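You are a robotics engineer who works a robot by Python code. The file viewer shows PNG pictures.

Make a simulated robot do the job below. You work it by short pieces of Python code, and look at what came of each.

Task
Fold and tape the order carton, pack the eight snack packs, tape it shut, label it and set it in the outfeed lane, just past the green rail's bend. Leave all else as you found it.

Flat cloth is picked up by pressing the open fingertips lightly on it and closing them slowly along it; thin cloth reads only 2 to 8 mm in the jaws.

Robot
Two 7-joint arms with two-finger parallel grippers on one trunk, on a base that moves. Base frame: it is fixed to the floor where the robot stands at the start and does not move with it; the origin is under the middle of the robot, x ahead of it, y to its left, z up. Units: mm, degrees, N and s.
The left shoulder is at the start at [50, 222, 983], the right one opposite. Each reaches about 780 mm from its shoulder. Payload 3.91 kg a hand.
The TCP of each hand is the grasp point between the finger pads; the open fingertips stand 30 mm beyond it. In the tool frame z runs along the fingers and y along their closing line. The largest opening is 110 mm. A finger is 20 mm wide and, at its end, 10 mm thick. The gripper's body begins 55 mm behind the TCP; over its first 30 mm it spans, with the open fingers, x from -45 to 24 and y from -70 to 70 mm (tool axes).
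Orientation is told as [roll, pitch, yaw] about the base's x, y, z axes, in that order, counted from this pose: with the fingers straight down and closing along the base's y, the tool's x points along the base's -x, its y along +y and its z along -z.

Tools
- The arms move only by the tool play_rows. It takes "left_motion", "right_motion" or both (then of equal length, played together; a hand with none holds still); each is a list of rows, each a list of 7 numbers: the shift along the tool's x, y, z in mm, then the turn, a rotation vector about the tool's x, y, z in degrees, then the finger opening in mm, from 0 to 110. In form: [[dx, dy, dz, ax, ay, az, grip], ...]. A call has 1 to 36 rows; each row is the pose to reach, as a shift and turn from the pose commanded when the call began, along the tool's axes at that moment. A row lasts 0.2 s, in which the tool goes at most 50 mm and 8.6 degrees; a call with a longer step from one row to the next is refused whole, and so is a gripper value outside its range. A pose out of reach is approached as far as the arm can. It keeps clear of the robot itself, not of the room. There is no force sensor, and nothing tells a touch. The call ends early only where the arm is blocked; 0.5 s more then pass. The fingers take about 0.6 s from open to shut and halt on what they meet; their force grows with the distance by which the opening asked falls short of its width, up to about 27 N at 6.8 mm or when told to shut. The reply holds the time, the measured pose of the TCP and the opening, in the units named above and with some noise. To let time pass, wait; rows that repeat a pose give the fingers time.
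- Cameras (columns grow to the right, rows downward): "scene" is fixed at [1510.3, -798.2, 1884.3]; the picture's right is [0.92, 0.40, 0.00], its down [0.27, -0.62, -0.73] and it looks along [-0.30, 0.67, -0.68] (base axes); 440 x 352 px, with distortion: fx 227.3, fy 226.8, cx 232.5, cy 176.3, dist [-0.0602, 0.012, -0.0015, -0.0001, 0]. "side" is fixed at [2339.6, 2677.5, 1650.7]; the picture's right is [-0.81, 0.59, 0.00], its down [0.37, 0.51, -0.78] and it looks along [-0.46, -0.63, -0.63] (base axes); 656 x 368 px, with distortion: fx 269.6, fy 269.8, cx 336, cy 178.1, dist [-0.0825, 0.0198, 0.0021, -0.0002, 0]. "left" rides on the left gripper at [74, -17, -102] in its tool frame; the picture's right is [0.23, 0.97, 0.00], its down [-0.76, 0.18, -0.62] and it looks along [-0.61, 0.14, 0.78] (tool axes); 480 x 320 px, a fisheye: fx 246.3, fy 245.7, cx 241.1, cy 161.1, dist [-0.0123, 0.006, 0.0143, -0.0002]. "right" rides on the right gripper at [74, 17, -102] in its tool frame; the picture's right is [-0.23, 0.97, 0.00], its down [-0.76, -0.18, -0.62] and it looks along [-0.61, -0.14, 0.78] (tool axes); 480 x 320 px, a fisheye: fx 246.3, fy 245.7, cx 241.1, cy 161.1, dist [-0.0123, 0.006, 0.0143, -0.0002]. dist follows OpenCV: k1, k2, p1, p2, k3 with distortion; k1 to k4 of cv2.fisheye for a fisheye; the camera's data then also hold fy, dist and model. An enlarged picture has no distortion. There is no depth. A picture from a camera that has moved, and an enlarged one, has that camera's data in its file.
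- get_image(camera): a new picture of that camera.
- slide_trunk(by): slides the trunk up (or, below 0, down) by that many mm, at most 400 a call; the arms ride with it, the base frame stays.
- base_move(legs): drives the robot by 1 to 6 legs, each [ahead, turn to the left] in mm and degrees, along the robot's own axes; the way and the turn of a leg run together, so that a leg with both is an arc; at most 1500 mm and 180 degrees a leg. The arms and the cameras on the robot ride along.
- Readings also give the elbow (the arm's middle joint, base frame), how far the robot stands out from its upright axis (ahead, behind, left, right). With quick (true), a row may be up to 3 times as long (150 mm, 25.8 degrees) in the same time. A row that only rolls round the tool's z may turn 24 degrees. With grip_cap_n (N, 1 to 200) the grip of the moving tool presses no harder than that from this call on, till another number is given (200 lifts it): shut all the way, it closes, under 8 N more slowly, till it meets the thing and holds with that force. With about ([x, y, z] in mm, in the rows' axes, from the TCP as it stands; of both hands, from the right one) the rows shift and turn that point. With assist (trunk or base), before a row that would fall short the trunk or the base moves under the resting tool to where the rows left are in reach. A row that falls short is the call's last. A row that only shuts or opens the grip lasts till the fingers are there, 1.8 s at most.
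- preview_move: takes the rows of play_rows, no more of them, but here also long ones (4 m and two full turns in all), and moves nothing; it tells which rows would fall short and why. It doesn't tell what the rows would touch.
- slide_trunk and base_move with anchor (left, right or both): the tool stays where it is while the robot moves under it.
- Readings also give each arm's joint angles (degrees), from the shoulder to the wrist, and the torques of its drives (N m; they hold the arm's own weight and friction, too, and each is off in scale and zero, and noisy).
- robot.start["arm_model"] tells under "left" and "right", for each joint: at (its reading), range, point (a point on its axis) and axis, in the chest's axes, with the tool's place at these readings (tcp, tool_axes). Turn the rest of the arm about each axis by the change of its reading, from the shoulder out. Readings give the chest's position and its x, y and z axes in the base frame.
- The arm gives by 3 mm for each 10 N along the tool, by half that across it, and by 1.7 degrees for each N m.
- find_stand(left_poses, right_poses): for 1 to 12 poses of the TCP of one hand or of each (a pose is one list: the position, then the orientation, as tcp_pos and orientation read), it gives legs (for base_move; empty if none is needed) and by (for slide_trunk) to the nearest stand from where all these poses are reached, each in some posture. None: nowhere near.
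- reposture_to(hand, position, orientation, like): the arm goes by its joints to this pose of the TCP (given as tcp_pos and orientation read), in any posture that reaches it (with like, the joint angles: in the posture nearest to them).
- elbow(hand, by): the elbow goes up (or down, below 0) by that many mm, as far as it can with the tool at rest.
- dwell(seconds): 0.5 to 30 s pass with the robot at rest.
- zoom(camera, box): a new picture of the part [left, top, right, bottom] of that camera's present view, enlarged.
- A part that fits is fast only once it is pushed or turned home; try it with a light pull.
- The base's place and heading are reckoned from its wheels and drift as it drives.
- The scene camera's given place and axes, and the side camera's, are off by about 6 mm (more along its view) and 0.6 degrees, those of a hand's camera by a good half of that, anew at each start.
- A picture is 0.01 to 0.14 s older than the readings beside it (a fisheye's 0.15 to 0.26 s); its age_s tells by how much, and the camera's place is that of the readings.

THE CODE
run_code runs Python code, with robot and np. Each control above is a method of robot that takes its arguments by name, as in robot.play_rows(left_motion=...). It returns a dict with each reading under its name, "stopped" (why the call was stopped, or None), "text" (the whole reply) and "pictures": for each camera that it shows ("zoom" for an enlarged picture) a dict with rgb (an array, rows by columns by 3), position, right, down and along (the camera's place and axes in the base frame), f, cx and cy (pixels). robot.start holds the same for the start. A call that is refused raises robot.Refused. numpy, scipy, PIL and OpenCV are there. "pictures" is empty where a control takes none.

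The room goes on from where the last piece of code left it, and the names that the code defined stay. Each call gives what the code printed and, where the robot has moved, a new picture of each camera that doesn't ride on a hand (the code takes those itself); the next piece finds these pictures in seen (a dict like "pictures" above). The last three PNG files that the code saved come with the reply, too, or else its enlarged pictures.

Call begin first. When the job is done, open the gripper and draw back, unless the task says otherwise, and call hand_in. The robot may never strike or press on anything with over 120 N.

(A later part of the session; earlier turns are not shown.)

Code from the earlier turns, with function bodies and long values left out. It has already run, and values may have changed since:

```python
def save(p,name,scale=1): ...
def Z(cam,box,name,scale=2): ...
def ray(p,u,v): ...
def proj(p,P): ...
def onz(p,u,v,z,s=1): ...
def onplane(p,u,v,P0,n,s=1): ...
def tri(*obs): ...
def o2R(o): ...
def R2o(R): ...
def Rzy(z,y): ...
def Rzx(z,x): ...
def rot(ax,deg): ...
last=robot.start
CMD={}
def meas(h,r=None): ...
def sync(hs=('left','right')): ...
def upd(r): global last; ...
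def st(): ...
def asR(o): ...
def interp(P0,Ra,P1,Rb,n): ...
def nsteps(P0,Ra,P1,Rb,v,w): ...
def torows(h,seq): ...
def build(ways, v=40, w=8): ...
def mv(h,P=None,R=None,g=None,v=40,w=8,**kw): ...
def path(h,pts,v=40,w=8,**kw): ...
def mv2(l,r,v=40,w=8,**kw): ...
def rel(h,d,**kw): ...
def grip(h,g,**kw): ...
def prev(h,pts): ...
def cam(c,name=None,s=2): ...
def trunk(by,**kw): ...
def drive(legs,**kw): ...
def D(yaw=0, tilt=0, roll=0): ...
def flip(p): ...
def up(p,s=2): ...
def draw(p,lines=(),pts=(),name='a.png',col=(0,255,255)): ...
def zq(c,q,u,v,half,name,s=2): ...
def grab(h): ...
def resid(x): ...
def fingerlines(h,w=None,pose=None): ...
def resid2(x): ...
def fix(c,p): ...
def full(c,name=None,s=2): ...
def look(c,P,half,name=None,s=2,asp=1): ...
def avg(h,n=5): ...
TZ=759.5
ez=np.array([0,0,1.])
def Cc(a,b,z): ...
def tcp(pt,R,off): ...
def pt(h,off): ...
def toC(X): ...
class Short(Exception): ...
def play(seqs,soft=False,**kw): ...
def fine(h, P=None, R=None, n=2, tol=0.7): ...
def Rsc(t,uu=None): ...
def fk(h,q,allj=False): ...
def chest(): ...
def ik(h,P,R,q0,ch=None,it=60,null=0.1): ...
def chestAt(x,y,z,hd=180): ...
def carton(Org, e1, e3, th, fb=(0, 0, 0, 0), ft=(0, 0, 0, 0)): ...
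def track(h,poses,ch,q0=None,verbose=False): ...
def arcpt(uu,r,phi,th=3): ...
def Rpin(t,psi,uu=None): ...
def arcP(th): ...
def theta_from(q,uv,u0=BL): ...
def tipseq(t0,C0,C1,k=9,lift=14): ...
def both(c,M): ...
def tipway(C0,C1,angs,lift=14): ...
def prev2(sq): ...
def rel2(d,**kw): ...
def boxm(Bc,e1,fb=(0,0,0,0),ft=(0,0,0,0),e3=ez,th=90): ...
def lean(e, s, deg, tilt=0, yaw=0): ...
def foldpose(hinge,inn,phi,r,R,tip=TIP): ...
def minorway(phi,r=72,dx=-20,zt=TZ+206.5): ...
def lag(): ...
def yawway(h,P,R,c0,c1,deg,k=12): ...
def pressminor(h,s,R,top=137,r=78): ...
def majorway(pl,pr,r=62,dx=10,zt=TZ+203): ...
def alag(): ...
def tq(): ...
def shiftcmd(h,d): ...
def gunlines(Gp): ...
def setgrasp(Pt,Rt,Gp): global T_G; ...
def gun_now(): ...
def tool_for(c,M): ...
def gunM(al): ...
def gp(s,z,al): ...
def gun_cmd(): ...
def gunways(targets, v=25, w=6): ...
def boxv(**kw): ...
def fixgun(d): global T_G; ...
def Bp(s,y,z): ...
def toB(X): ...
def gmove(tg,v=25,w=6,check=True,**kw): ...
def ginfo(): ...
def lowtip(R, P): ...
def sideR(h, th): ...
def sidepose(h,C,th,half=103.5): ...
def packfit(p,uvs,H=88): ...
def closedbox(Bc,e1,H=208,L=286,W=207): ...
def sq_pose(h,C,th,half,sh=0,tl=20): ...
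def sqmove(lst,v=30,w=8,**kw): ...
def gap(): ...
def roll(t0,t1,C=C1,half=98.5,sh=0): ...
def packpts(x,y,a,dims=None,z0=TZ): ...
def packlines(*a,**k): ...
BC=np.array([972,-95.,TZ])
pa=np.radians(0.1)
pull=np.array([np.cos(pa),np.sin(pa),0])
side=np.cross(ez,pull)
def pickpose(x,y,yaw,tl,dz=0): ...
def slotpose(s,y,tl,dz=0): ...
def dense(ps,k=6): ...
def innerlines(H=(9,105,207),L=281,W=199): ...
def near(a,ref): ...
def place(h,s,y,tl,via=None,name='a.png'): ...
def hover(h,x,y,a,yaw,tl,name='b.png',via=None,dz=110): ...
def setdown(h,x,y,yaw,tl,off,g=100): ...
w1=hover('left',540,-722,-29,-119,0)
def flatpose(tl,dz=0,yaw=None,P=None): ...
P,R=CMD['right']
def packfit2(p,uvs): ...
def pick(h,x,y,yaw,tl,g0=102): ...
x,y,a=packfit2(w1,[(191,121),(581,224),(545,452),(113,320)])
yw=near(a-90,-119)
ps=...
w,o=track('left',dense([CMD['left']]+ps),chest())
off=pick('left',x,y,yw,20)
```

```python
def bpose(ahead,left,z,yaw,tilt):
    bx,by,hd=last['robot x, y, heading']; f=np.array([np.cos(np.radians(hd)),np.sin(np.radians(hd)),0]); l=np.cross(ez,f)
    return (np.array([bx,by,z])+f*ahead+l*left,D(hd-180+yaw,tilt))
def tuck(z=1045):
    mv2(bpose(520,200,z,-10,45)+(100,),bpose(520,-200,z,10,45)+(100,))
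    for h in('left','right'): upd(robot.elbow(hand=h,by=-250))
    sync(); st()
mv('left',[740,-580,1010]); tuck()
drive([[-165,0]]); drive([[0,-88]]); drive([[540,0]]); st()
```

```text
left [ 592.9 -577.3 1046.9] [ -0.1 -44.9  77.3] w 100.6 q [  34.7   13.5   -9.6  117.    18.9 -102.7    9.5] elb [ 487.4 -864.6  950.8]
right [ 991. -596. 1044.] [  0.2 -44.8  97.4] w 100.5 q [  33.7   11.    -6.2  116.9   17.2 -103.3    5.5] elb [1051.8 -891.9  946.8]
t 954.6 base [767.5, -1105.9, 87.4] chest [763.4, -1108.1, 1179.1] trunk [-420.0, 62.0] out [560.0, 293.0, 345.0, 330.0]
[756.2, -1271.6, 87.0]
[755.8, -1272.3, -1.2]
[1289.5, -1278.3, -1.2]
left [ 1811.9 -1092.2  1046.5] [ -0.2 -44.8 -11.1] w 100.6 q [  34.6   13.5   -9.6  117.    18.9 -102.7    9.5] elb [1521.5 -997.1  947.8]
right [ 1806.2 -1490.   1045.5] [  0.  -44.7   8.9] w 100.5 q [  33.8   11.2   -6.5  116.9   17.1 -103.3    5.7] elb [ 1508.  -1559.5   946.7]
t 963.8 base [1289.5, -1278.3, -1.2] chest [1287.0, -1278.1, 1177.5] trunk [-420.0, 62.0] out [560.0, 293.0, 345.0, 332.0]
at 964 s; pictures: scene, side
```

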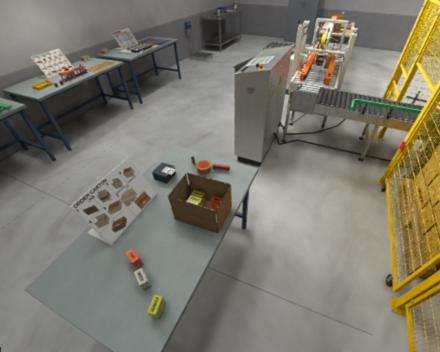

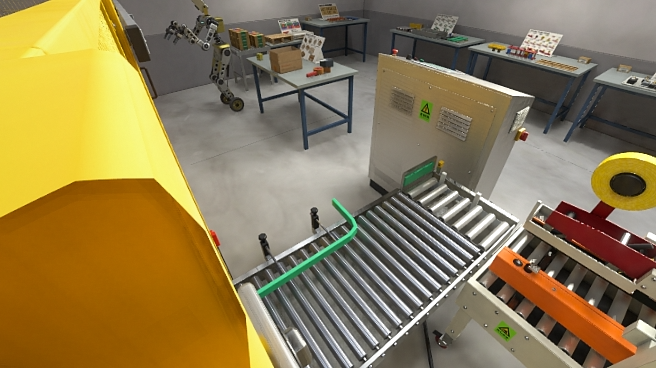

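```python
drive([[520,91]])
bx,by,hd=last['robot x, y, heading']; drive([[-82-by,0]])
bx,by,hd=last['robot x, y, heading']; drive([[0,180-hd]])
for h in('left','right'): upd(robot.elbow(hand=h,by=220))
sync(); mv2(bpose(560,200,1110,-15,12)+(100,),bpose(540,-230,1110,15,15)+(100,)); upd(robot.dwell(seconds=.5)); st()
pL=full('left'); pR=full('right'); draw(pL,innerlines(),name='a.png'); draw(pR,innerlines(),name='b.png')
```

```text
[1622.4, -944.3, 88.4]
[1647.4, -89.4, 86.4]
[1649.7, -90.2, -179.3]
left [1093.6 -298.  1109.5] [ -0.3 -12.  165.5] w 100.6 q [ 99.1  36.5 -81.8  77.2  89.  -94.   25.9] elb [1355.8 -475.  1219.8]
right [1106.4  133.3 1110.8] [  -0.1  -15.1 -164.1] w 100.5 q [ 98.6  44.  -81.   85.9  88.3 -92.   26.7] elb [1370.2  321.5 1214.9]
t 984.1 base [1649.7, -90.2, -179.3] chest [1648.0, -89.3, 1177.7] trunk [-420.0, 62.0] out [591.0, 293.0, 450.0, 482.0]
at 984 s; pictures: scene, side, a.png, b.png
```

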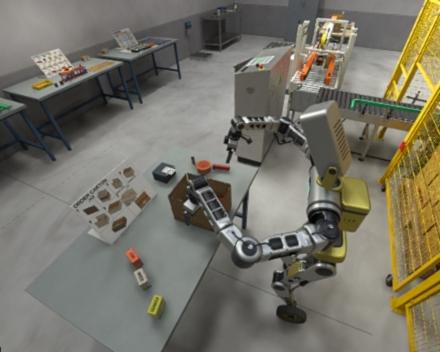

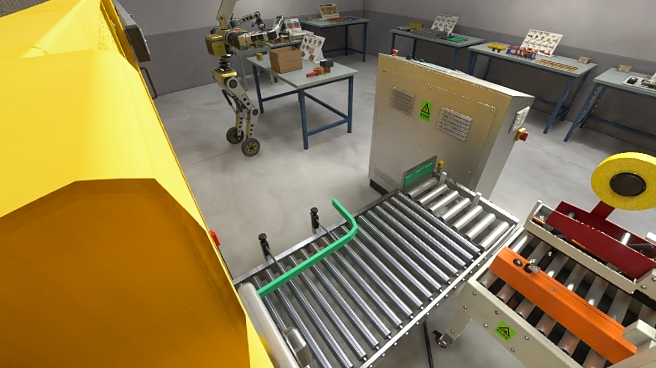

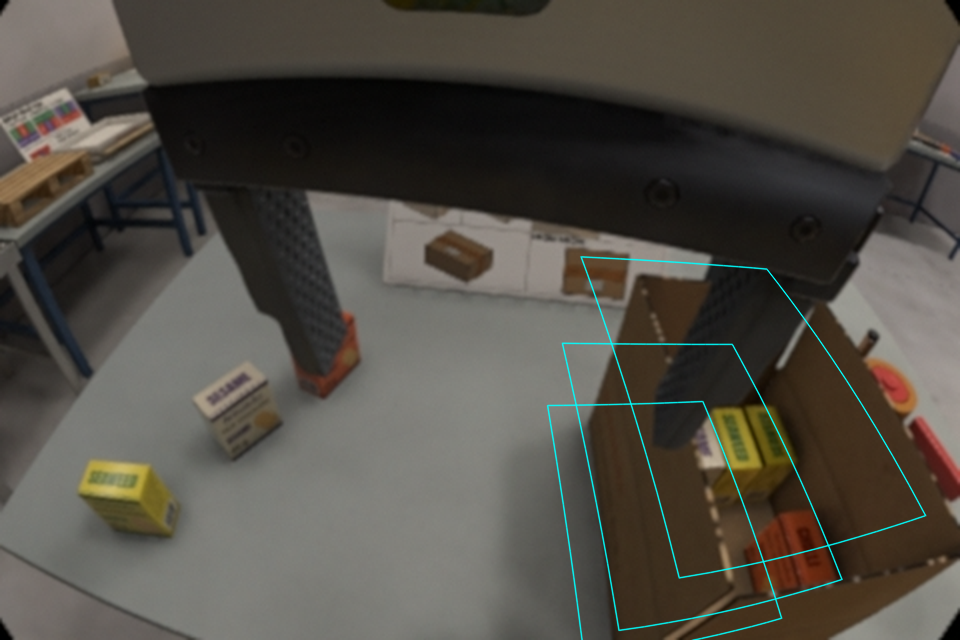

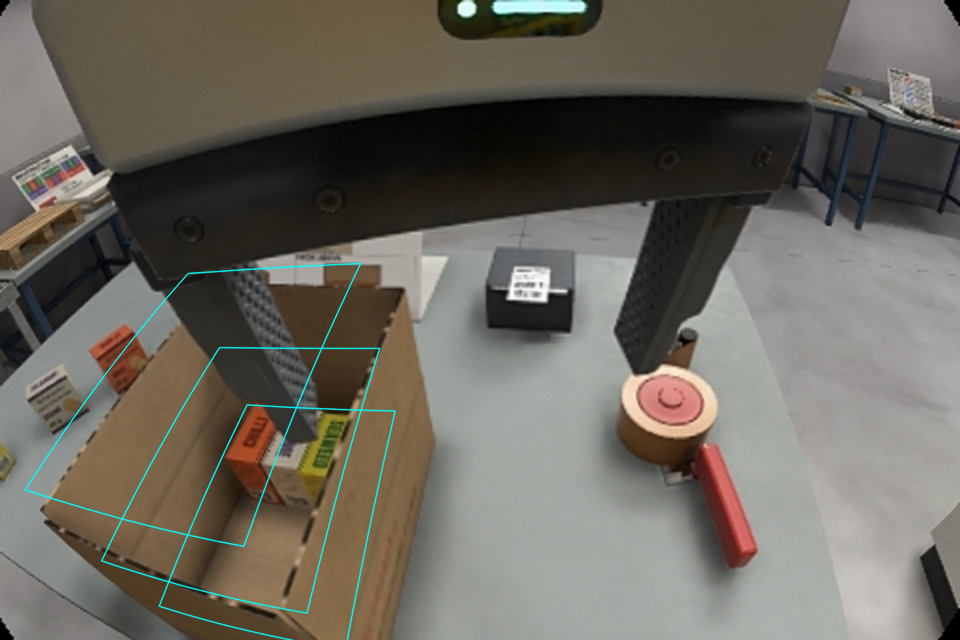

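```python
z=TZ+206
FL,NL,NRl,FRl=[onz(pL,*uv,z) for uv in[(637,277),(733,590),(955,557),(822,303)]]
FR,NR,NLr=[onz(pR,*uv,z) for uv in[(404,289),(281,612),(43,508)]]
print(FL,NL,NLr,NR,NRl,FR,FRl)
ctr=(FL+NL+FR+NR)/4; e=(NL-FL)+(NR-FR); w=(NR-NL)+(FR-FL); print(ctr,np.degrees(np.arctan2(e[1],e[0])),np.degrees(np.arctan2(w[1],w[0]))-90)
print('sw',packfit(pL,[(89,461),(149,463),(137,498),(79,491)],75),'ses',packfit(pL,[(193,397),(247,362),(266,378),(211,417)],75),'chilli',onz(pL,322,397,TZ),onz(pL,361,358,TZ))
print('edge',onz(pL,0,548,TZ),onz(pL,186,640,TZ),onz(pR,0,555,TZ))
```

```text
[ 858.1 -149.6  965.5] [1124.6 -165.3  965.5] [1121.4 -163.7  965.5] [1144.2   35.9  965.5] [1147.1   14.7  965.5] [875.2  53.5 965.5] [882.9  47.5 965.5]
[1000.5  -56.4  965.5] -3.5580861122600127 -5.183292243232884
sw (array([1002.3, -616.9,  834.5]), np.float64(-83.9), array([71.2, 36.3])) ses (array([ 879.5, -527.7,  834.5]), np.float64(-38.9), array([70.4, 36.6])) chilli [ 820.1 -452.4  759.5] [ 753.6 -415.1  759.5]
edge [1082.8 -801.7  759.5] [1118.1 -535.   759.5] [1124.3 -483.7  759.5]
at 984 s; pictures: none, as the robot has not moved
```

```python
drive([[0,-4.2]]); 
mv2(bpose(500,330,1100,0,15),bpose(420,-330,1090,5,15))
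drive([[240,0]])
mv('left',[985,-80,1120],D(-14,-17)); upd(robot.dwell(seconds=.5)); st()
pL=full('left','a.png',2.5)
w1=hover('left',880,-528,-39,51,0,via=(np.array([930,-330,1065.]),D(10,0)))
```

```text
[1646.7, -91.9, 176.6]
[1409.9, -74.2, 176.1]
left [ 984.8  -81.1 1120.1] [ -0.2  16.9 166.3] w 100.6 q [ 108.1   13.   -92.9   75.5  120.9 -105.4   55.4] elb [1063.1 -321.4 1269.6]
right [1006.8  277.1 1089.7] [   0.   -14.9 -178.3] w 100.5 q [ 95.7  72.5 -77.6 113.   90.  -93.6  35. ] elb [1281.5  433.6 1190.1]
t 990.9 base [1410.5, -73.4, 176.0] chest [1409.4, -76.6, 1177.9] trunk [-420.0, 62.0] out [530.0, 293.0, 331.0, 565.0]
at 995 s; pictures: scene, side, a.png, b.png
```

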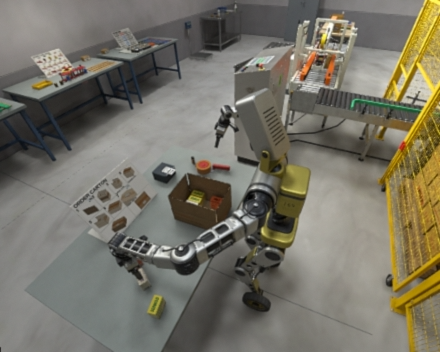

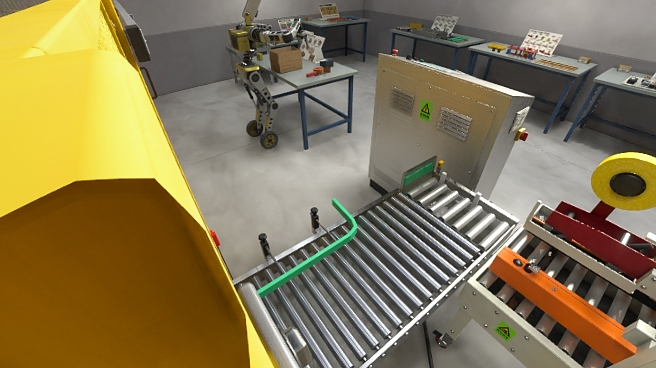

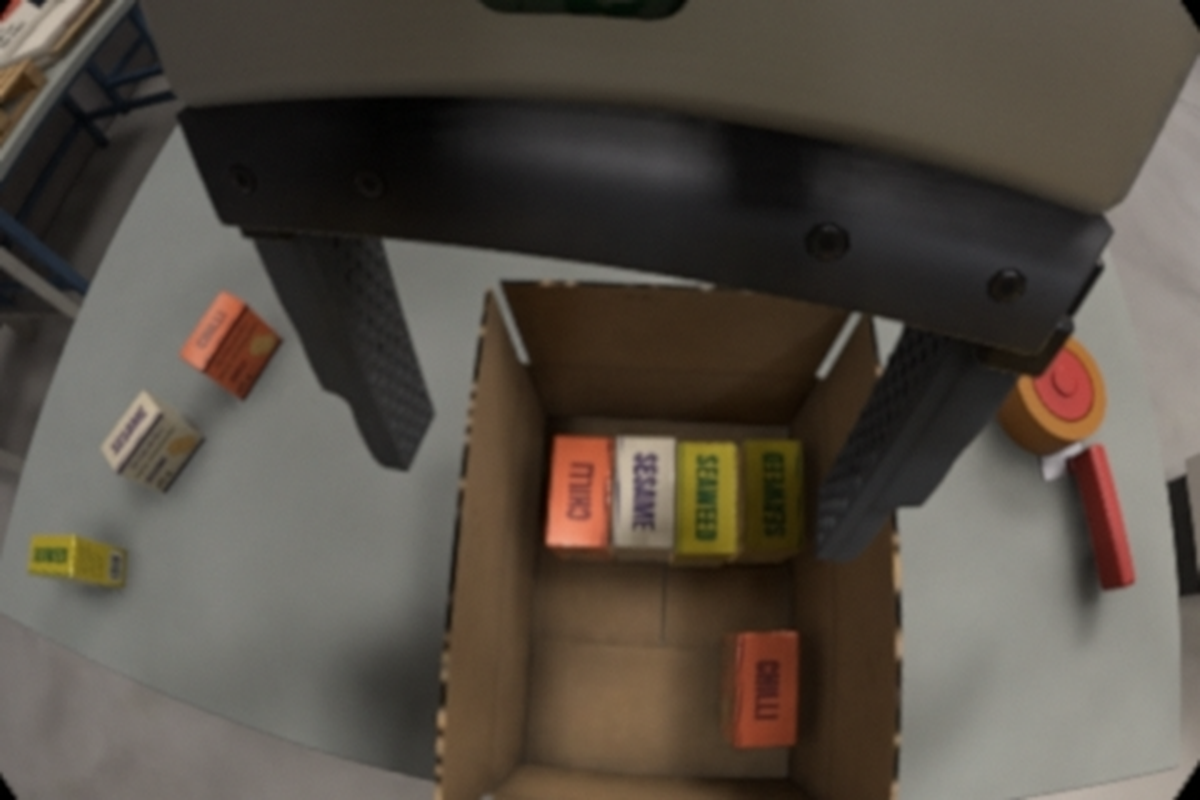

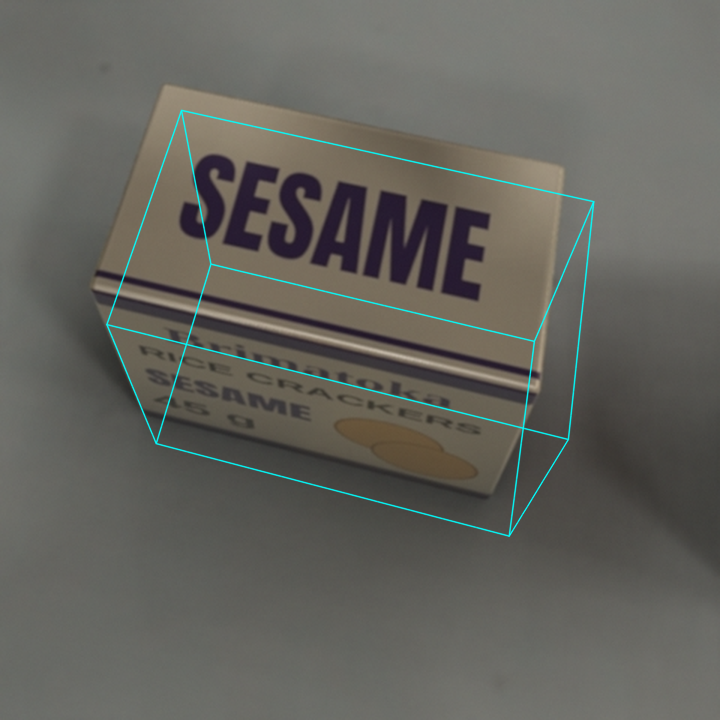

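```python
def setbox(c0,ang):
    global BC,pa,pull,side
    BC=np.array([c0[0],c0[1],TZ]); pa=np.radians(ang); pull=np.array([np.cos(pa),np.sin(pa),0]); side=np.cross(ez,pull)
c=[onz(pL,*uv,TZ+7) for uv in[(550,418),(790,424),(788,779),(524,765)]]
m=np.mean(c,0); e=c[3]-c[0]+c[2]-c[1]; w=c[1]-c[0]+c[2]-c[3]
print(np.round(c,1),m,np.degrees(np.arctan2(e[1],e[0])),np.degrees(np.arctan2(w[1],w[0]))-90,np.linalg.norm(e)/2,np.linalg.norm(w)/2)
setbox(m,np.degrees(np.arctan2(e[1],e[0])))
for uvs in ([(739,633),(798,631),(796,744),(734,745)],[(556,437),(614,438),(608,547),(546,545)],[(744,441),(800,442),(803,556),(745,556)]):
    mm,aa,dd=packfit(pL,uvs,82); print(toB(mm),aa,dd)
print('tips',[toB(onz(pL,*uv,TZ+206)) for uv in[(489,292),(440,790),(872,318),(896,790)]])
x,y,a=packfit2(w1,[(165,83),(564,165),(541,389),(92,283)])
pick('left',x,y,near(a-90,51),0,98); rel('left',[0,0,25],v=10); rel('left',[0,0,205],v=30); print(last['left_width'])
path('left',[(np.array([950,-300,1060.]),D(-20,0)),slotpose(64,20,0,215)],v=28,w=6); print(last['left_width'])
place('left',64,20,0)
w1=hover('left',785,-438,-30,60,20,via=(np.array([900,-300,1065.]),D(0,10)))
```

```text
[[ 855.6 -140.5  766.5]
 [ 869.9   55.1  766.5]
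 [1151.9   33.4  766.5]
 [1131.1 -162.3  766.5]] [1002.1  -53.5  766.5] -4.459946282082875 -5.132483557842548 279.60784754454164 196.42344517146978
[63.5 62.4 82. ] -4.1 [73.5 39.1]
[-62.6 -61.6  82. ] -4.6 [73.5 39.4]
[-61.4  65.3  82. ] -4.6 [77.8 39. ]
tips [array([-136.4, -104.5,  206. ]), array([ 107.7, -102.8,  206. ]), array([-128.1,   95.9,  206. ]), array([103.6,  97.6, 206. ])]
pack [ 880.6 -535.   835. ] -38.4 [72.9 37.8]
at [ 0.9 -1.   0.9]
left width 74.4
width 74.4 off [ 0.8 -0.9  0.9]
74.4
74.4
low [-0.2 -0.4 20. ]
3 [-0.1 -0.6  1. ]
-3 [-1.3  0.5 -2. ]
-5 [-1.3  0.5 -2. ]
left width 91.5
at 1026 s; pictures: scene, side, a.png, b.png
```

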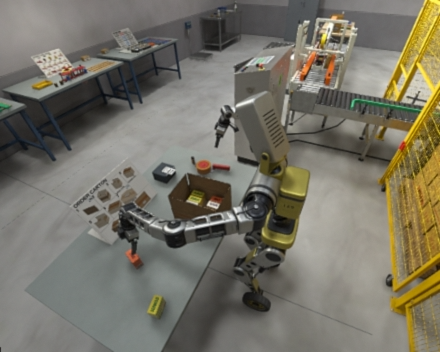

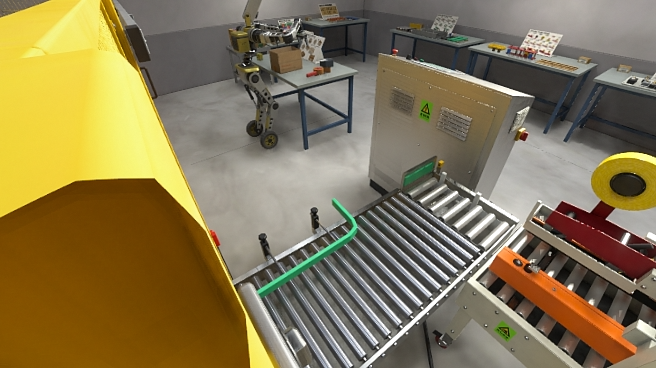

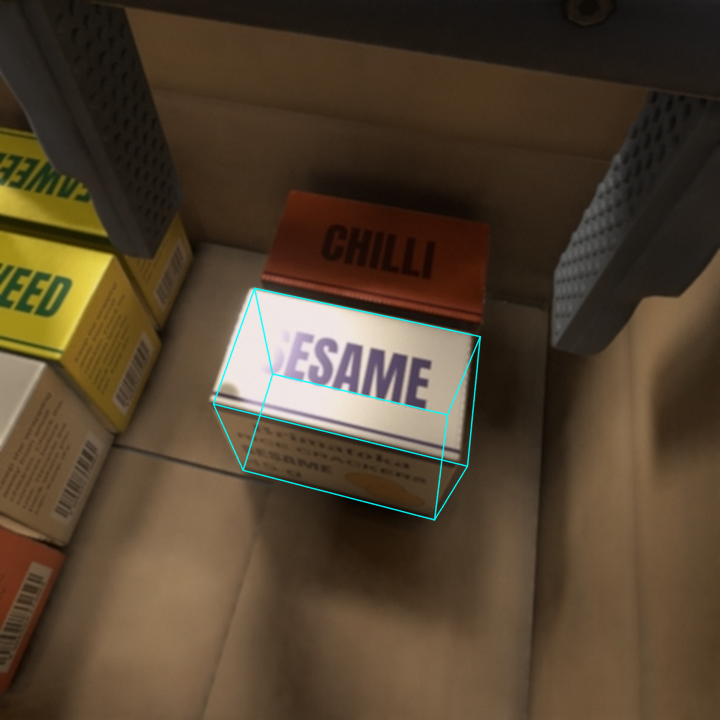

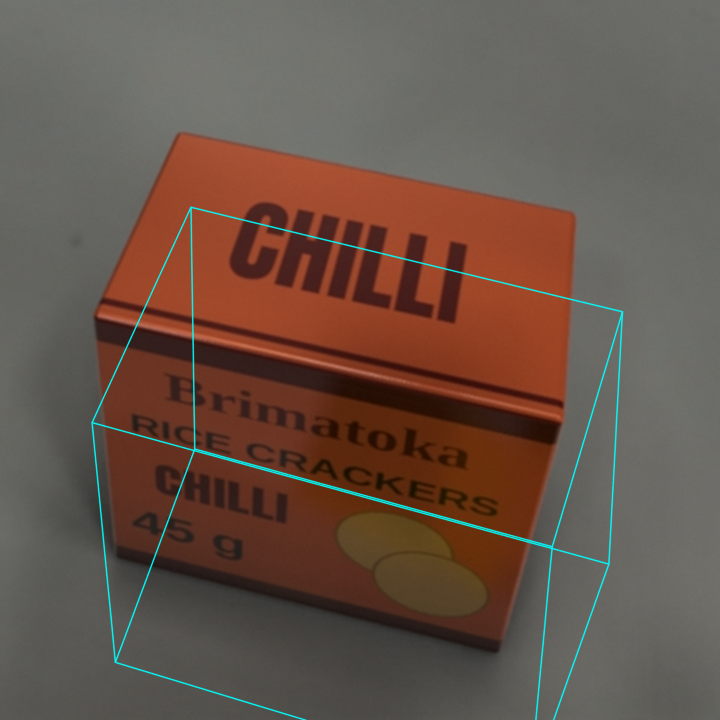

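```python
x,y,a=packfit2(w1,[(180,131),(576,212),(562,417),(96,312)])
pick('left',x,y,near(a-90,60),20); rel('left',[0,0,25],v=10)
drive([[-90,0]]); print(last['left_width'])
ps=[(CMD['left'][0]+[0,30,205],CMD['left'][1]),slotpose(64,-68,20,215)]
w,o=track('left',dense([CMD['left']]+ps+[slotpose(64,-68,20,0)]),chest()); print(w,np.round(o[-1]))
path('left',ps,v=28,w=6); upd(robot.dwell(seconds=.5)); st()
p=full('left'); X=Bp(64,-68,7); draw(p,innerlines((7,103,206))+packlines(X[0],X[1],np.degrees(pa),z0=X[2])+packlines(*Bp(64,20,0)[:2],np.degrees(pa),z0=X[2]),name='a.png')
```

```text
pack [ 783.6 -456.   835. ] -28.2 [72.5 37.9]
at [-1.4  1.3  0.5]
left width 74.4
width 74.4 off [-1.3  1.4  0.4]
[1497.0, -81.7, 176.0]
74.4
[0.  6.3] [  78.   11. -104.   82.   74.  -91.  164.]
left [1060.4 -121.7 1052.1] [  0.  -20.  -94.2] w 74.4 q [ 111.    13.  -105.6   89.5  104.5  -99.1  161.5] elb [1155.2 -328.9 1277. ]
right [1097.6  272.3 1088.7] [   0.   -14.8 -178.5] w 100.5 q [ 96.2  72.3 -77.4 112.8  90.4 -94.2  35. ] elb [1374.2  430.1 1188.8]
t 1039.7 base [1497.5, -81.8, 176.0] chest [1499.1, -82.1, 1172.0] trunk [-415.0, 67.0] out [490.0, 293.0, 333.0, 565.0]
at 1040 s; pictures: scene, side, a.png
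```

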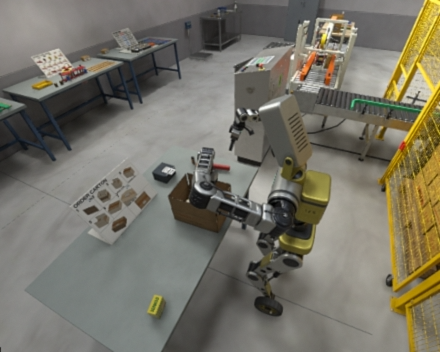

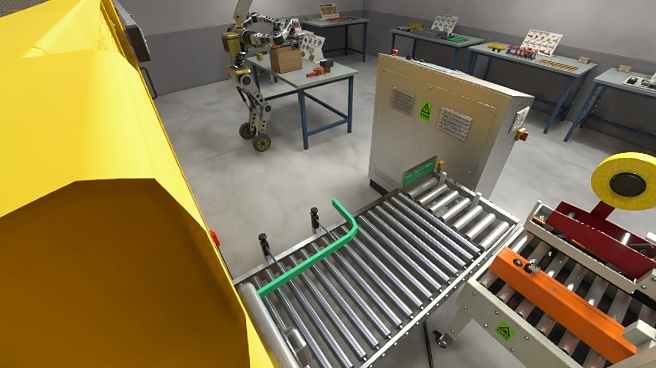

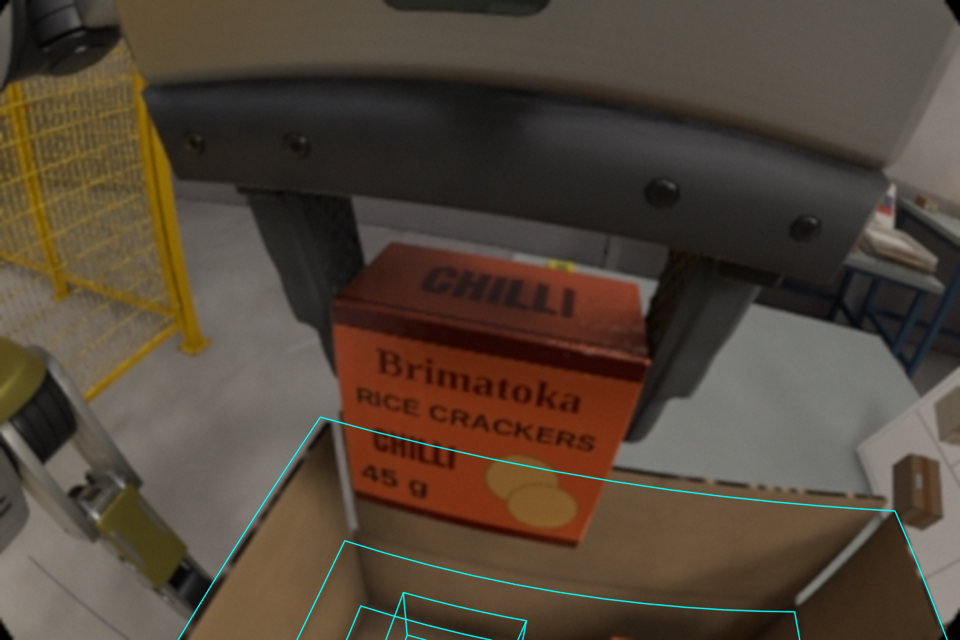

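```python
print([toB(onz(p,*uv,TZ+103)) for uv in[(354,530),(798,603)]])
place('left',62,-69,20)
w1=hover('left',1002,-622,-84,6,0,via=(np.array([1020,-380,1065.]),D(45,10)))
```

```text
[array([ 137.8, -108.5,  103. ]), array([-144.8, -105.7,  103. ])]
low [-1.6 -0.4 22.6]
3 [1.2 1.1 4.2]
-3 [-0.7  1.  -0.4]
left width 92.7
at 1055 s; pictures: scene, side, a.png, b.png
```

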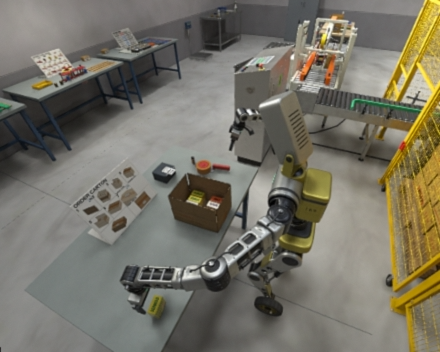

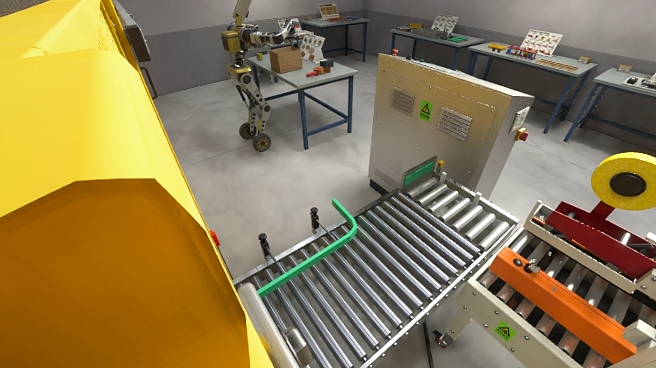

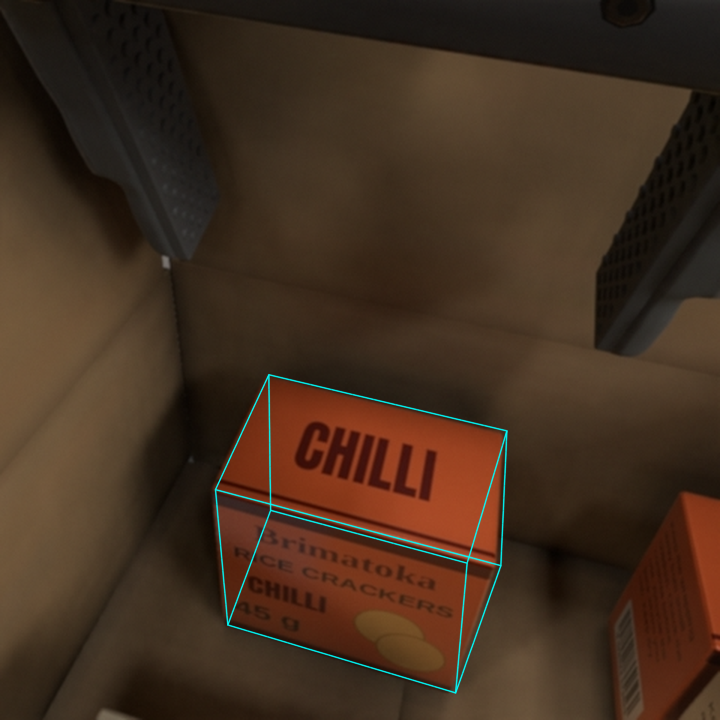

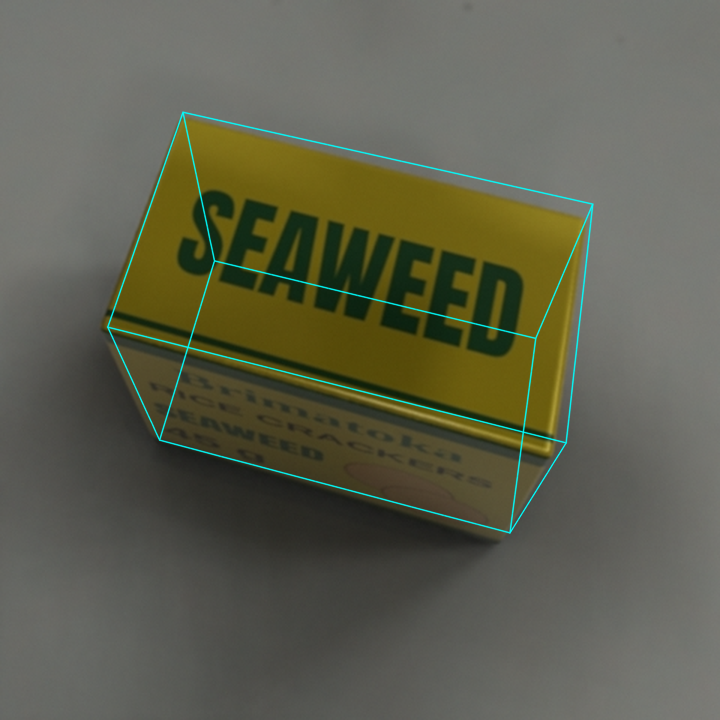

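```python
xs,ys,as_=packfit2(w1,[(183,116),(586,220),(552,454),(101,324)])
path('left',[(np.array([1020,-380,1075.]),D(0,0)),(Bp(10,-20,300),D(-14,-12))]); upd(robot.dwell(seconds=.5))
g=look('left',Bp(55,-10,82),60,'a.png',2)
```

```text
pack [1003.9 -622.6  835. ] -85.8 [72.8 37.8]
at 1059 s; pictures: scene, side, a.png
```

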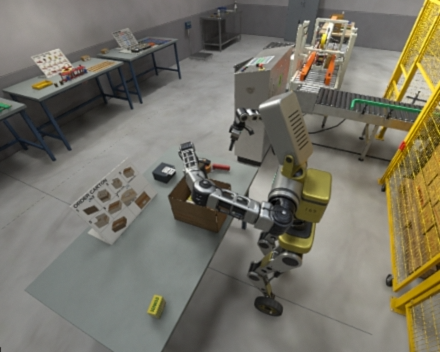

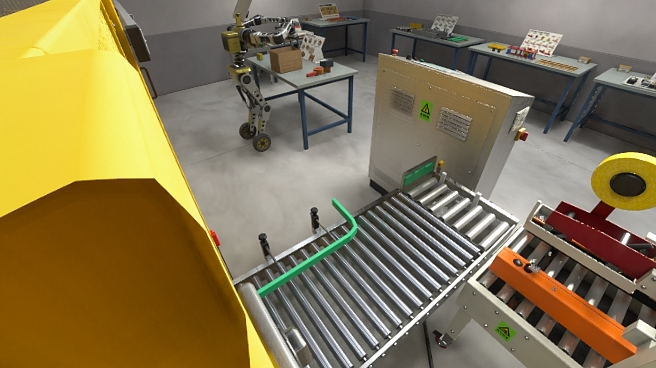

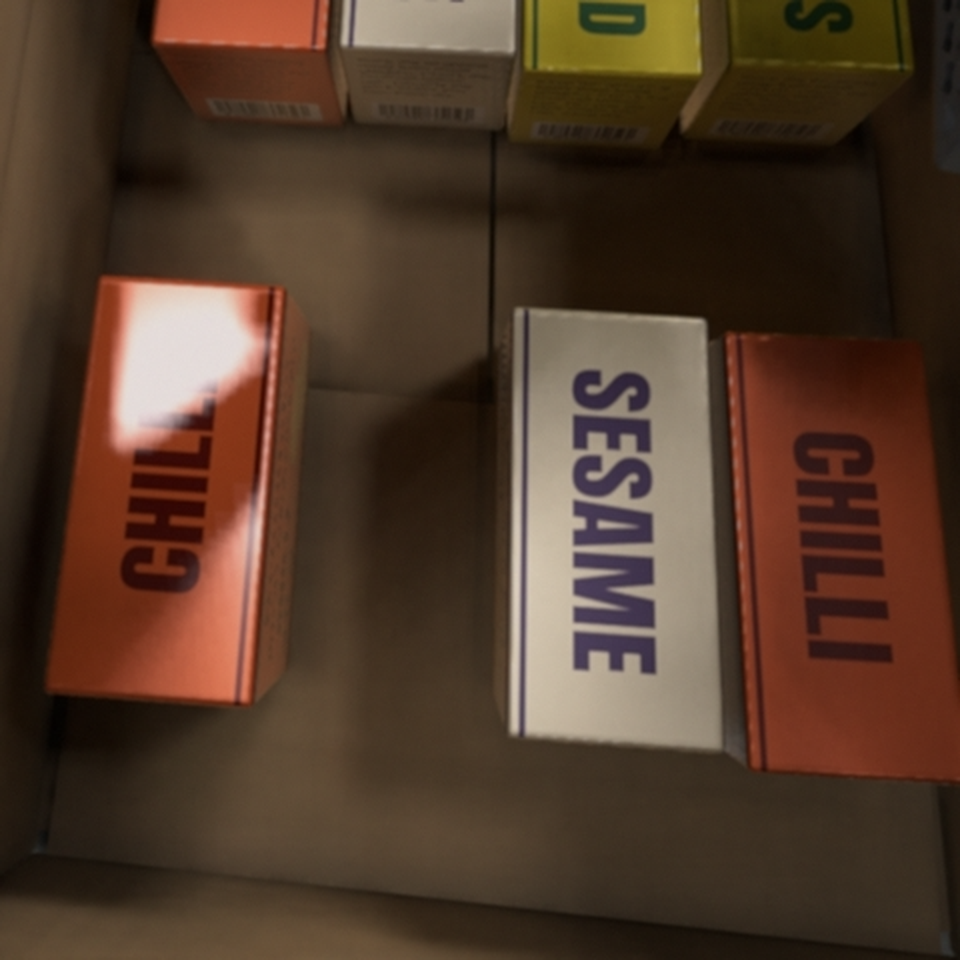

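```python
gp_=np.array([toB(onz(g,*uv,TZ+82)) for uv in[(287,288),(254,705),(515,307),(509,736)]]); print(gp_); gs,gy=gp_.mean(0)[:2]
path('left',[(np.array([1020,-380,1065.]),D(0,0))])
off=pick('left',xs,ys,near(as_-90,5),0); rel('left',[0,0,25],v=10); rel('left',[0,0,205],v=30); print(last['left_width'])
# where the pack's middle sits across the fingers (tool x)
dx=-(off@CMD['left'][1][:,0]); print('pack offset along tool x',dx)
path('left',[(np.array([1040,-330,1062.]),D(45,0)),slotpose(gs,gy,0,215)],v=28,w=6); print(last['left_width'])
P0,R=slotpose(gs,gy,0,0); P0=P0-R[:,0]*dx
mv('left',P0+[0,0,120],v=25); mv('left',P0+[0,0,85],v=10); upd(robot.dwell(seconds=.5)); fine('left',P0+[0,0,85]); print(meas('left')[0]-P0)
q=full('left','a.png')
```

```text
[[ 22.5 -46.4  82. ]
 [ 95.6 -46.6  82. ]
 [ 23.6   0.5  82. ]
 [ 97.5   0.3  82. ]]
at [ 0.7  0.9 -0.9]
left width 74.5
width 74.5 off [ 0.7  1.  -0.8]
74.5
pack offset along tool x -0.7713583311847975
74.5
[ 0.1  0.  85.5]
at 1079 s; pictures: scene, side, a.png
```

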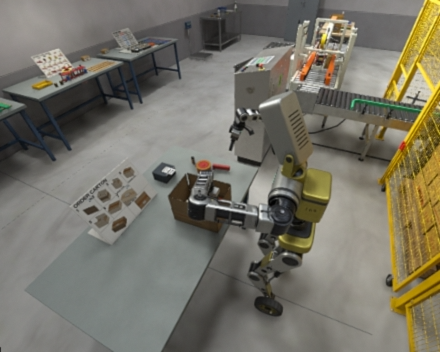

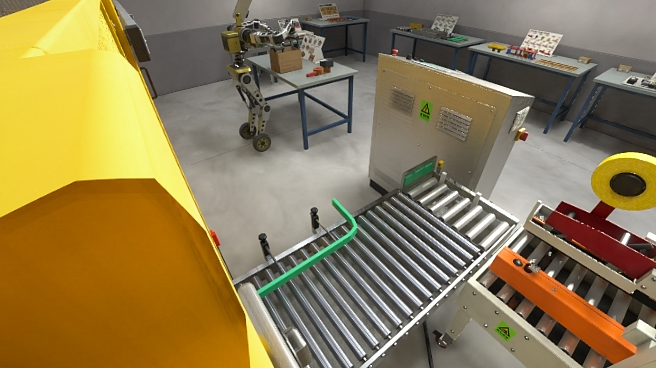

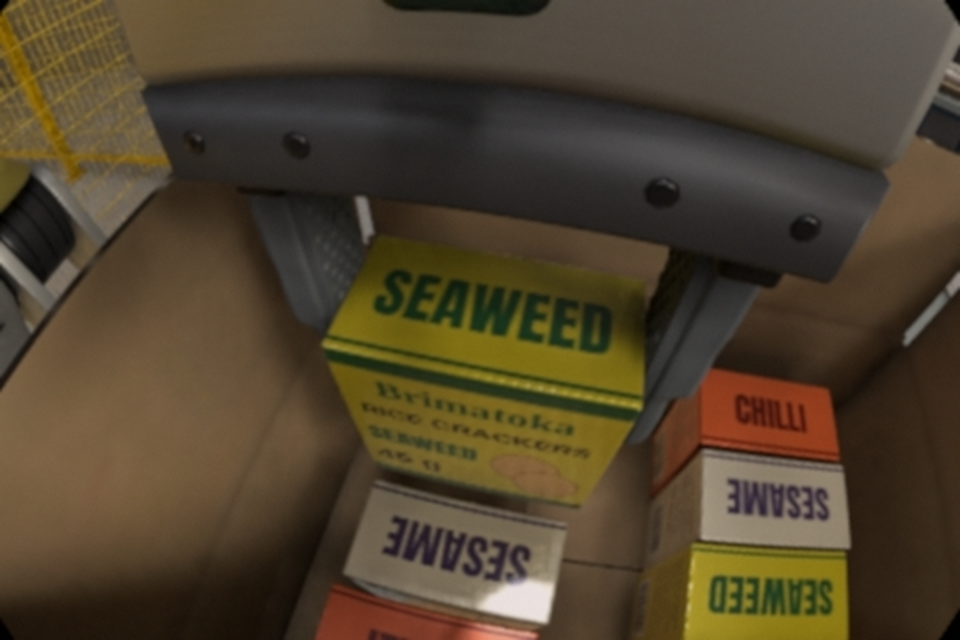

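```python
A=np.array([toB(onz(q,*uv,TZ+9+85.5)) for uv in[(378,465),(578,505)]]); B=np.array([toB(onz(q,*uv,TZ+82)) for uv in[(376,478),(567,523)]]); print(A,B)
clr=B[:,1].mean()-A[:,1].mean(); sh=float(np.clip(clr-3.7,-2,2)); print(clr,sh)
e=CMD['left'][0]-(P0+[0,0,85]); e[2]=0; e=e+side*sh
for dz in (68,45,20,3,-3,-5):
    mv('left',P0+e+[0,0,dz],v=6); upd(robot.dwell(seconds=.5)); d=meas('left')[0]-P0; print(dz,d)
    if d[2]-dz>(1.2 if dz<0 else 3): break
if dz<0:
    grip('left',92); upd(robot.dwell(seconds=.5)); rel('left',[0,0,55],v=15); rel('left',[0,0,160],v=30)
    mv('left',Bp(-10,-25,350),D(-14,-17),100); upd(robot.dwell(seconds=.5))
pL=full('left','a.png',2.5); st()
```

```text
[[97.3 -2.1 94.5]
 [26.1 -3.2 94.5]] [[100.1  -0.9  82. ]
 [ 27.3   0.3  82. ]]
2.371721200686773 -1.3282787993132272
68 [ 0.7 -2.3 69.4]
45 [ 0.6 -2.1 47.7]
20 [ 1.3 -1.3 21.3]
3 [-0.2 -2.6  4.6]
-3 [ 1.4 -2.5 -1.1]
left width 91.4
left [ 990.3  -78.1 1110.5] [ -0.3  16.9 166.1] w 100.6 q [ 103.4   -0.2  -93.    41.9  111.2 -111.9   35.3] elb [1142.8 -260.9 1251.5]
right [1097.6  272.  1088.8] [   0.   -14.8 -178.5] w 100.5 q [ 94.2  72.6 -76.6 113.3  89.5 -93.3  35.1] elb [1376.7  430.1 1193.3]
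t 1093.9 base [1497.5, -81.8, 176.0] chest [1498.4, -80.9, 1182.0] trunk [-425.0, 58.0] out [619.0, 293.0, 293.0, 565.0]
at 1094 s; pictures: scene, side, a.png
```

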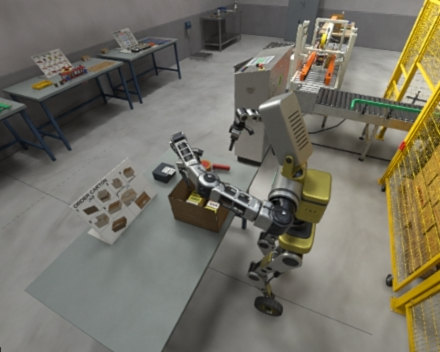

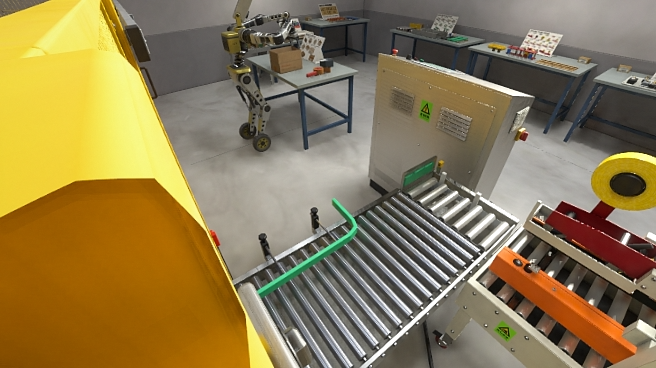

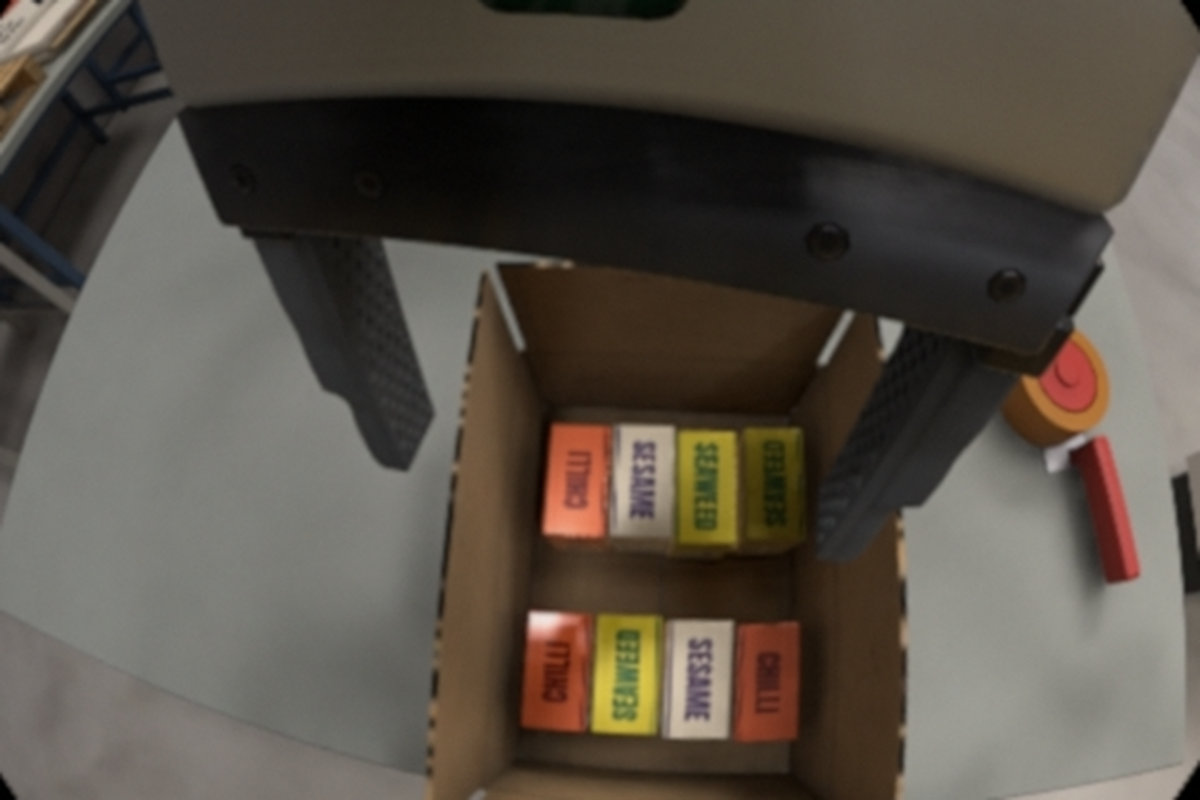

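```python
mv('left',Bp(90,-25,350),D(-14,-10))
drive([[105,0]])
mv('left',Bp(-12,-25,350),D(-14,-17)); upd(robot.dwell(seconds=.7)); st()
pL=full('left',None,2.5); draw(pL,innerlines((7,103,206),284,204),name='a.png')
```

```text
[1397.3, -72.2, 175.6]
left [ 989.3  -77.3 1109.2] [ -0.2  16.8 165.8] w 100.6 q [ 104.7   15.1  -89.6   81.9  118.2 -104.7   60.2] elb [1041.3 -328.8 1259.2]
right [ 996.5  281.7 1089.5] [   0.1  -15.  -178.7] w 100.5 q [ 94.2  72.6 -76.7 113.3  89.4 -93.3  35.1] elb [1272.7  436.1 1194.5]
t 1098.1 base [1396.8, -72.2, 175.6] chest [1397.1, -74.1, 1180.9] trunk [-424.0, 59.0] out [511.0, 293.0, 339.0, 565.0]
at 1098 s; pictures: scene, side, a.png
```

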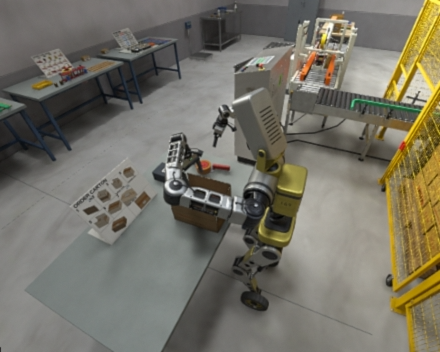

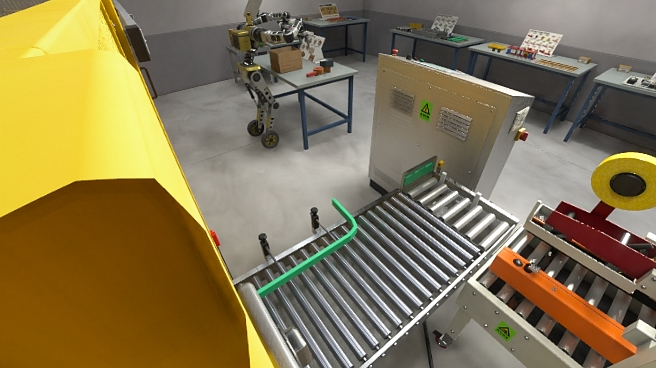

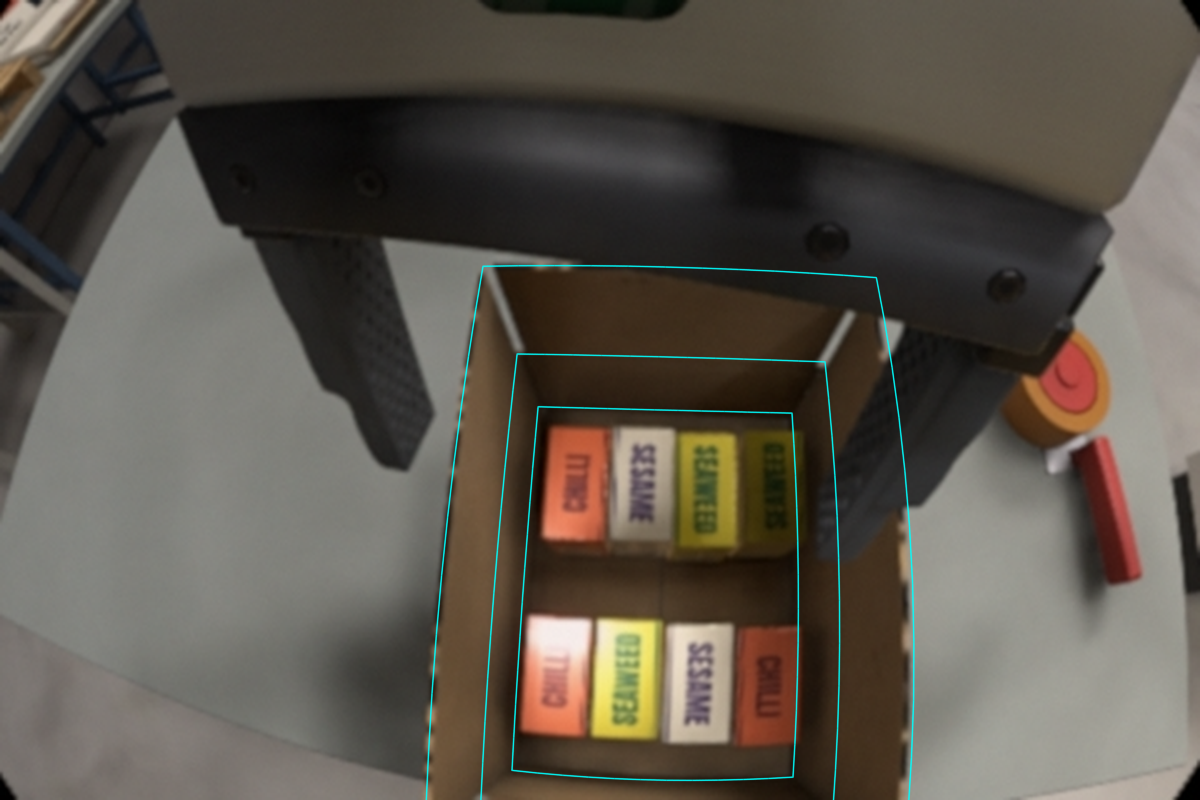

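```python
setbox(BC-side*1.5,np.degrees(pa)); yB=np.degrees(pa)
ZMI=102.3; ZMA=105.7
def topminor(phi,r=74):
    f=np.clip(phi/70,0,1)
    RL=lean(pull,-1,12*f,0,yB-90); RR=lean(pull,1,20*f,0,yB+90)
    return {'left':(foldpose(Bp(-142,18,ZMI),pull,phi,r,RL),RL,0),'right':(foldpose(Bp(142,-18,ZMI),-pull,phi,r,RR),RR,0)}
w0=topminor(0)
pre={'left':[(w0['left'][0]-pull*12+[0,0,75],w0['left'][1]),(w0['left'][0]-pull*12,w0['left'][1])],'right':[(np.array([1080,150,1060.]),D(45,0)),(w0['right'][0]+pull*12+[0,0,75],w0['right'][1]),(w0['right'][0]+pull*12,w0['right'][1])]}
for h in('left','right'):
    w,o=track(h,dense([CMD[h]]+pre[h])+[topminor(p)[h][:2] for p in range(0,101,10)],chest()); print(h,w); print(np.round(o[-11::5]))
print({h:toB(topminor(100)[h][0]) for h in CMD})
```

```text
left [ 0. 15.]
[[ 89.  -1. -93.  48.  91. -87. -41.]
 [ 88.   4. -96.  61.  98. -88. -33.]
 [ 80.   3. -97.  61.  95. -85. -34.]]
right [ 0.  11.8]
[[  98.    6. -101.  123.   92.  -77.   26.]
 [  97.    5. -106.  120.   75.  -80.   28.]
 [  84.    6. -109.  116.   57.  -84.   27.]]
{'left': array([-74.4,  18. , 124.5]), 'right': array([ 78.1, -18. , 124.8])}
at 1098 s; pictures: none, as the robot has not moved
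```

```python
path('left',[p+(0,) for p in pre['left'][:1]],grip_cap_n=200); path('right',[p+(0,) for p in pre['right'][:2]],grip_cap_n=200)
mv2(pre['left'][1],pre['right'][2],v=15); upd(robot.dwell(seconds=.5)); print(lag())
play(build([topminor(p) for p in range(0,46,5)],v=8)); upd(robot.dwell(seconds=.5)); print(lag()); st()
full('right','a.png'); look('side',Bp(0,0,170),26,'b.png',1.5,asp=1.7); full('left','c.png')
```

```text
{'left': array([ 1.2,  0.3, -0.9]), 'right': array([-1.4, -1.4, -1.6])}
{'left': array([-2. ,  1.7, -0.7]), 'right': array([ 0.8, -1.8, -1.1])}
left [902.  -27.6 949.1] [-7.1 -0.1 85.6] w 0.3 q [ 82.8   3.7 -88.8  60.8  89.5 -90.9 -33.3] elb [1034.7 -270.9 1154.6]
right [1102.8  -82.7  947.7] [-12.4   0.2 -94.4] w 0.1 q [  87.7    7.1 -100.2  120.3   71.4  -87.5   25.1] elb [1066.   191.  1176.6]
t 1109.8 base [1396.8, -72.2, 175.6] chest [1395.7, -74.5, 1191.9] trunk [-434.0, 49.0] out [570.0, 293.0, 293.0, 304.0]
at 1110 s; pictures: scene, side, a.png, b.png, c.png
```

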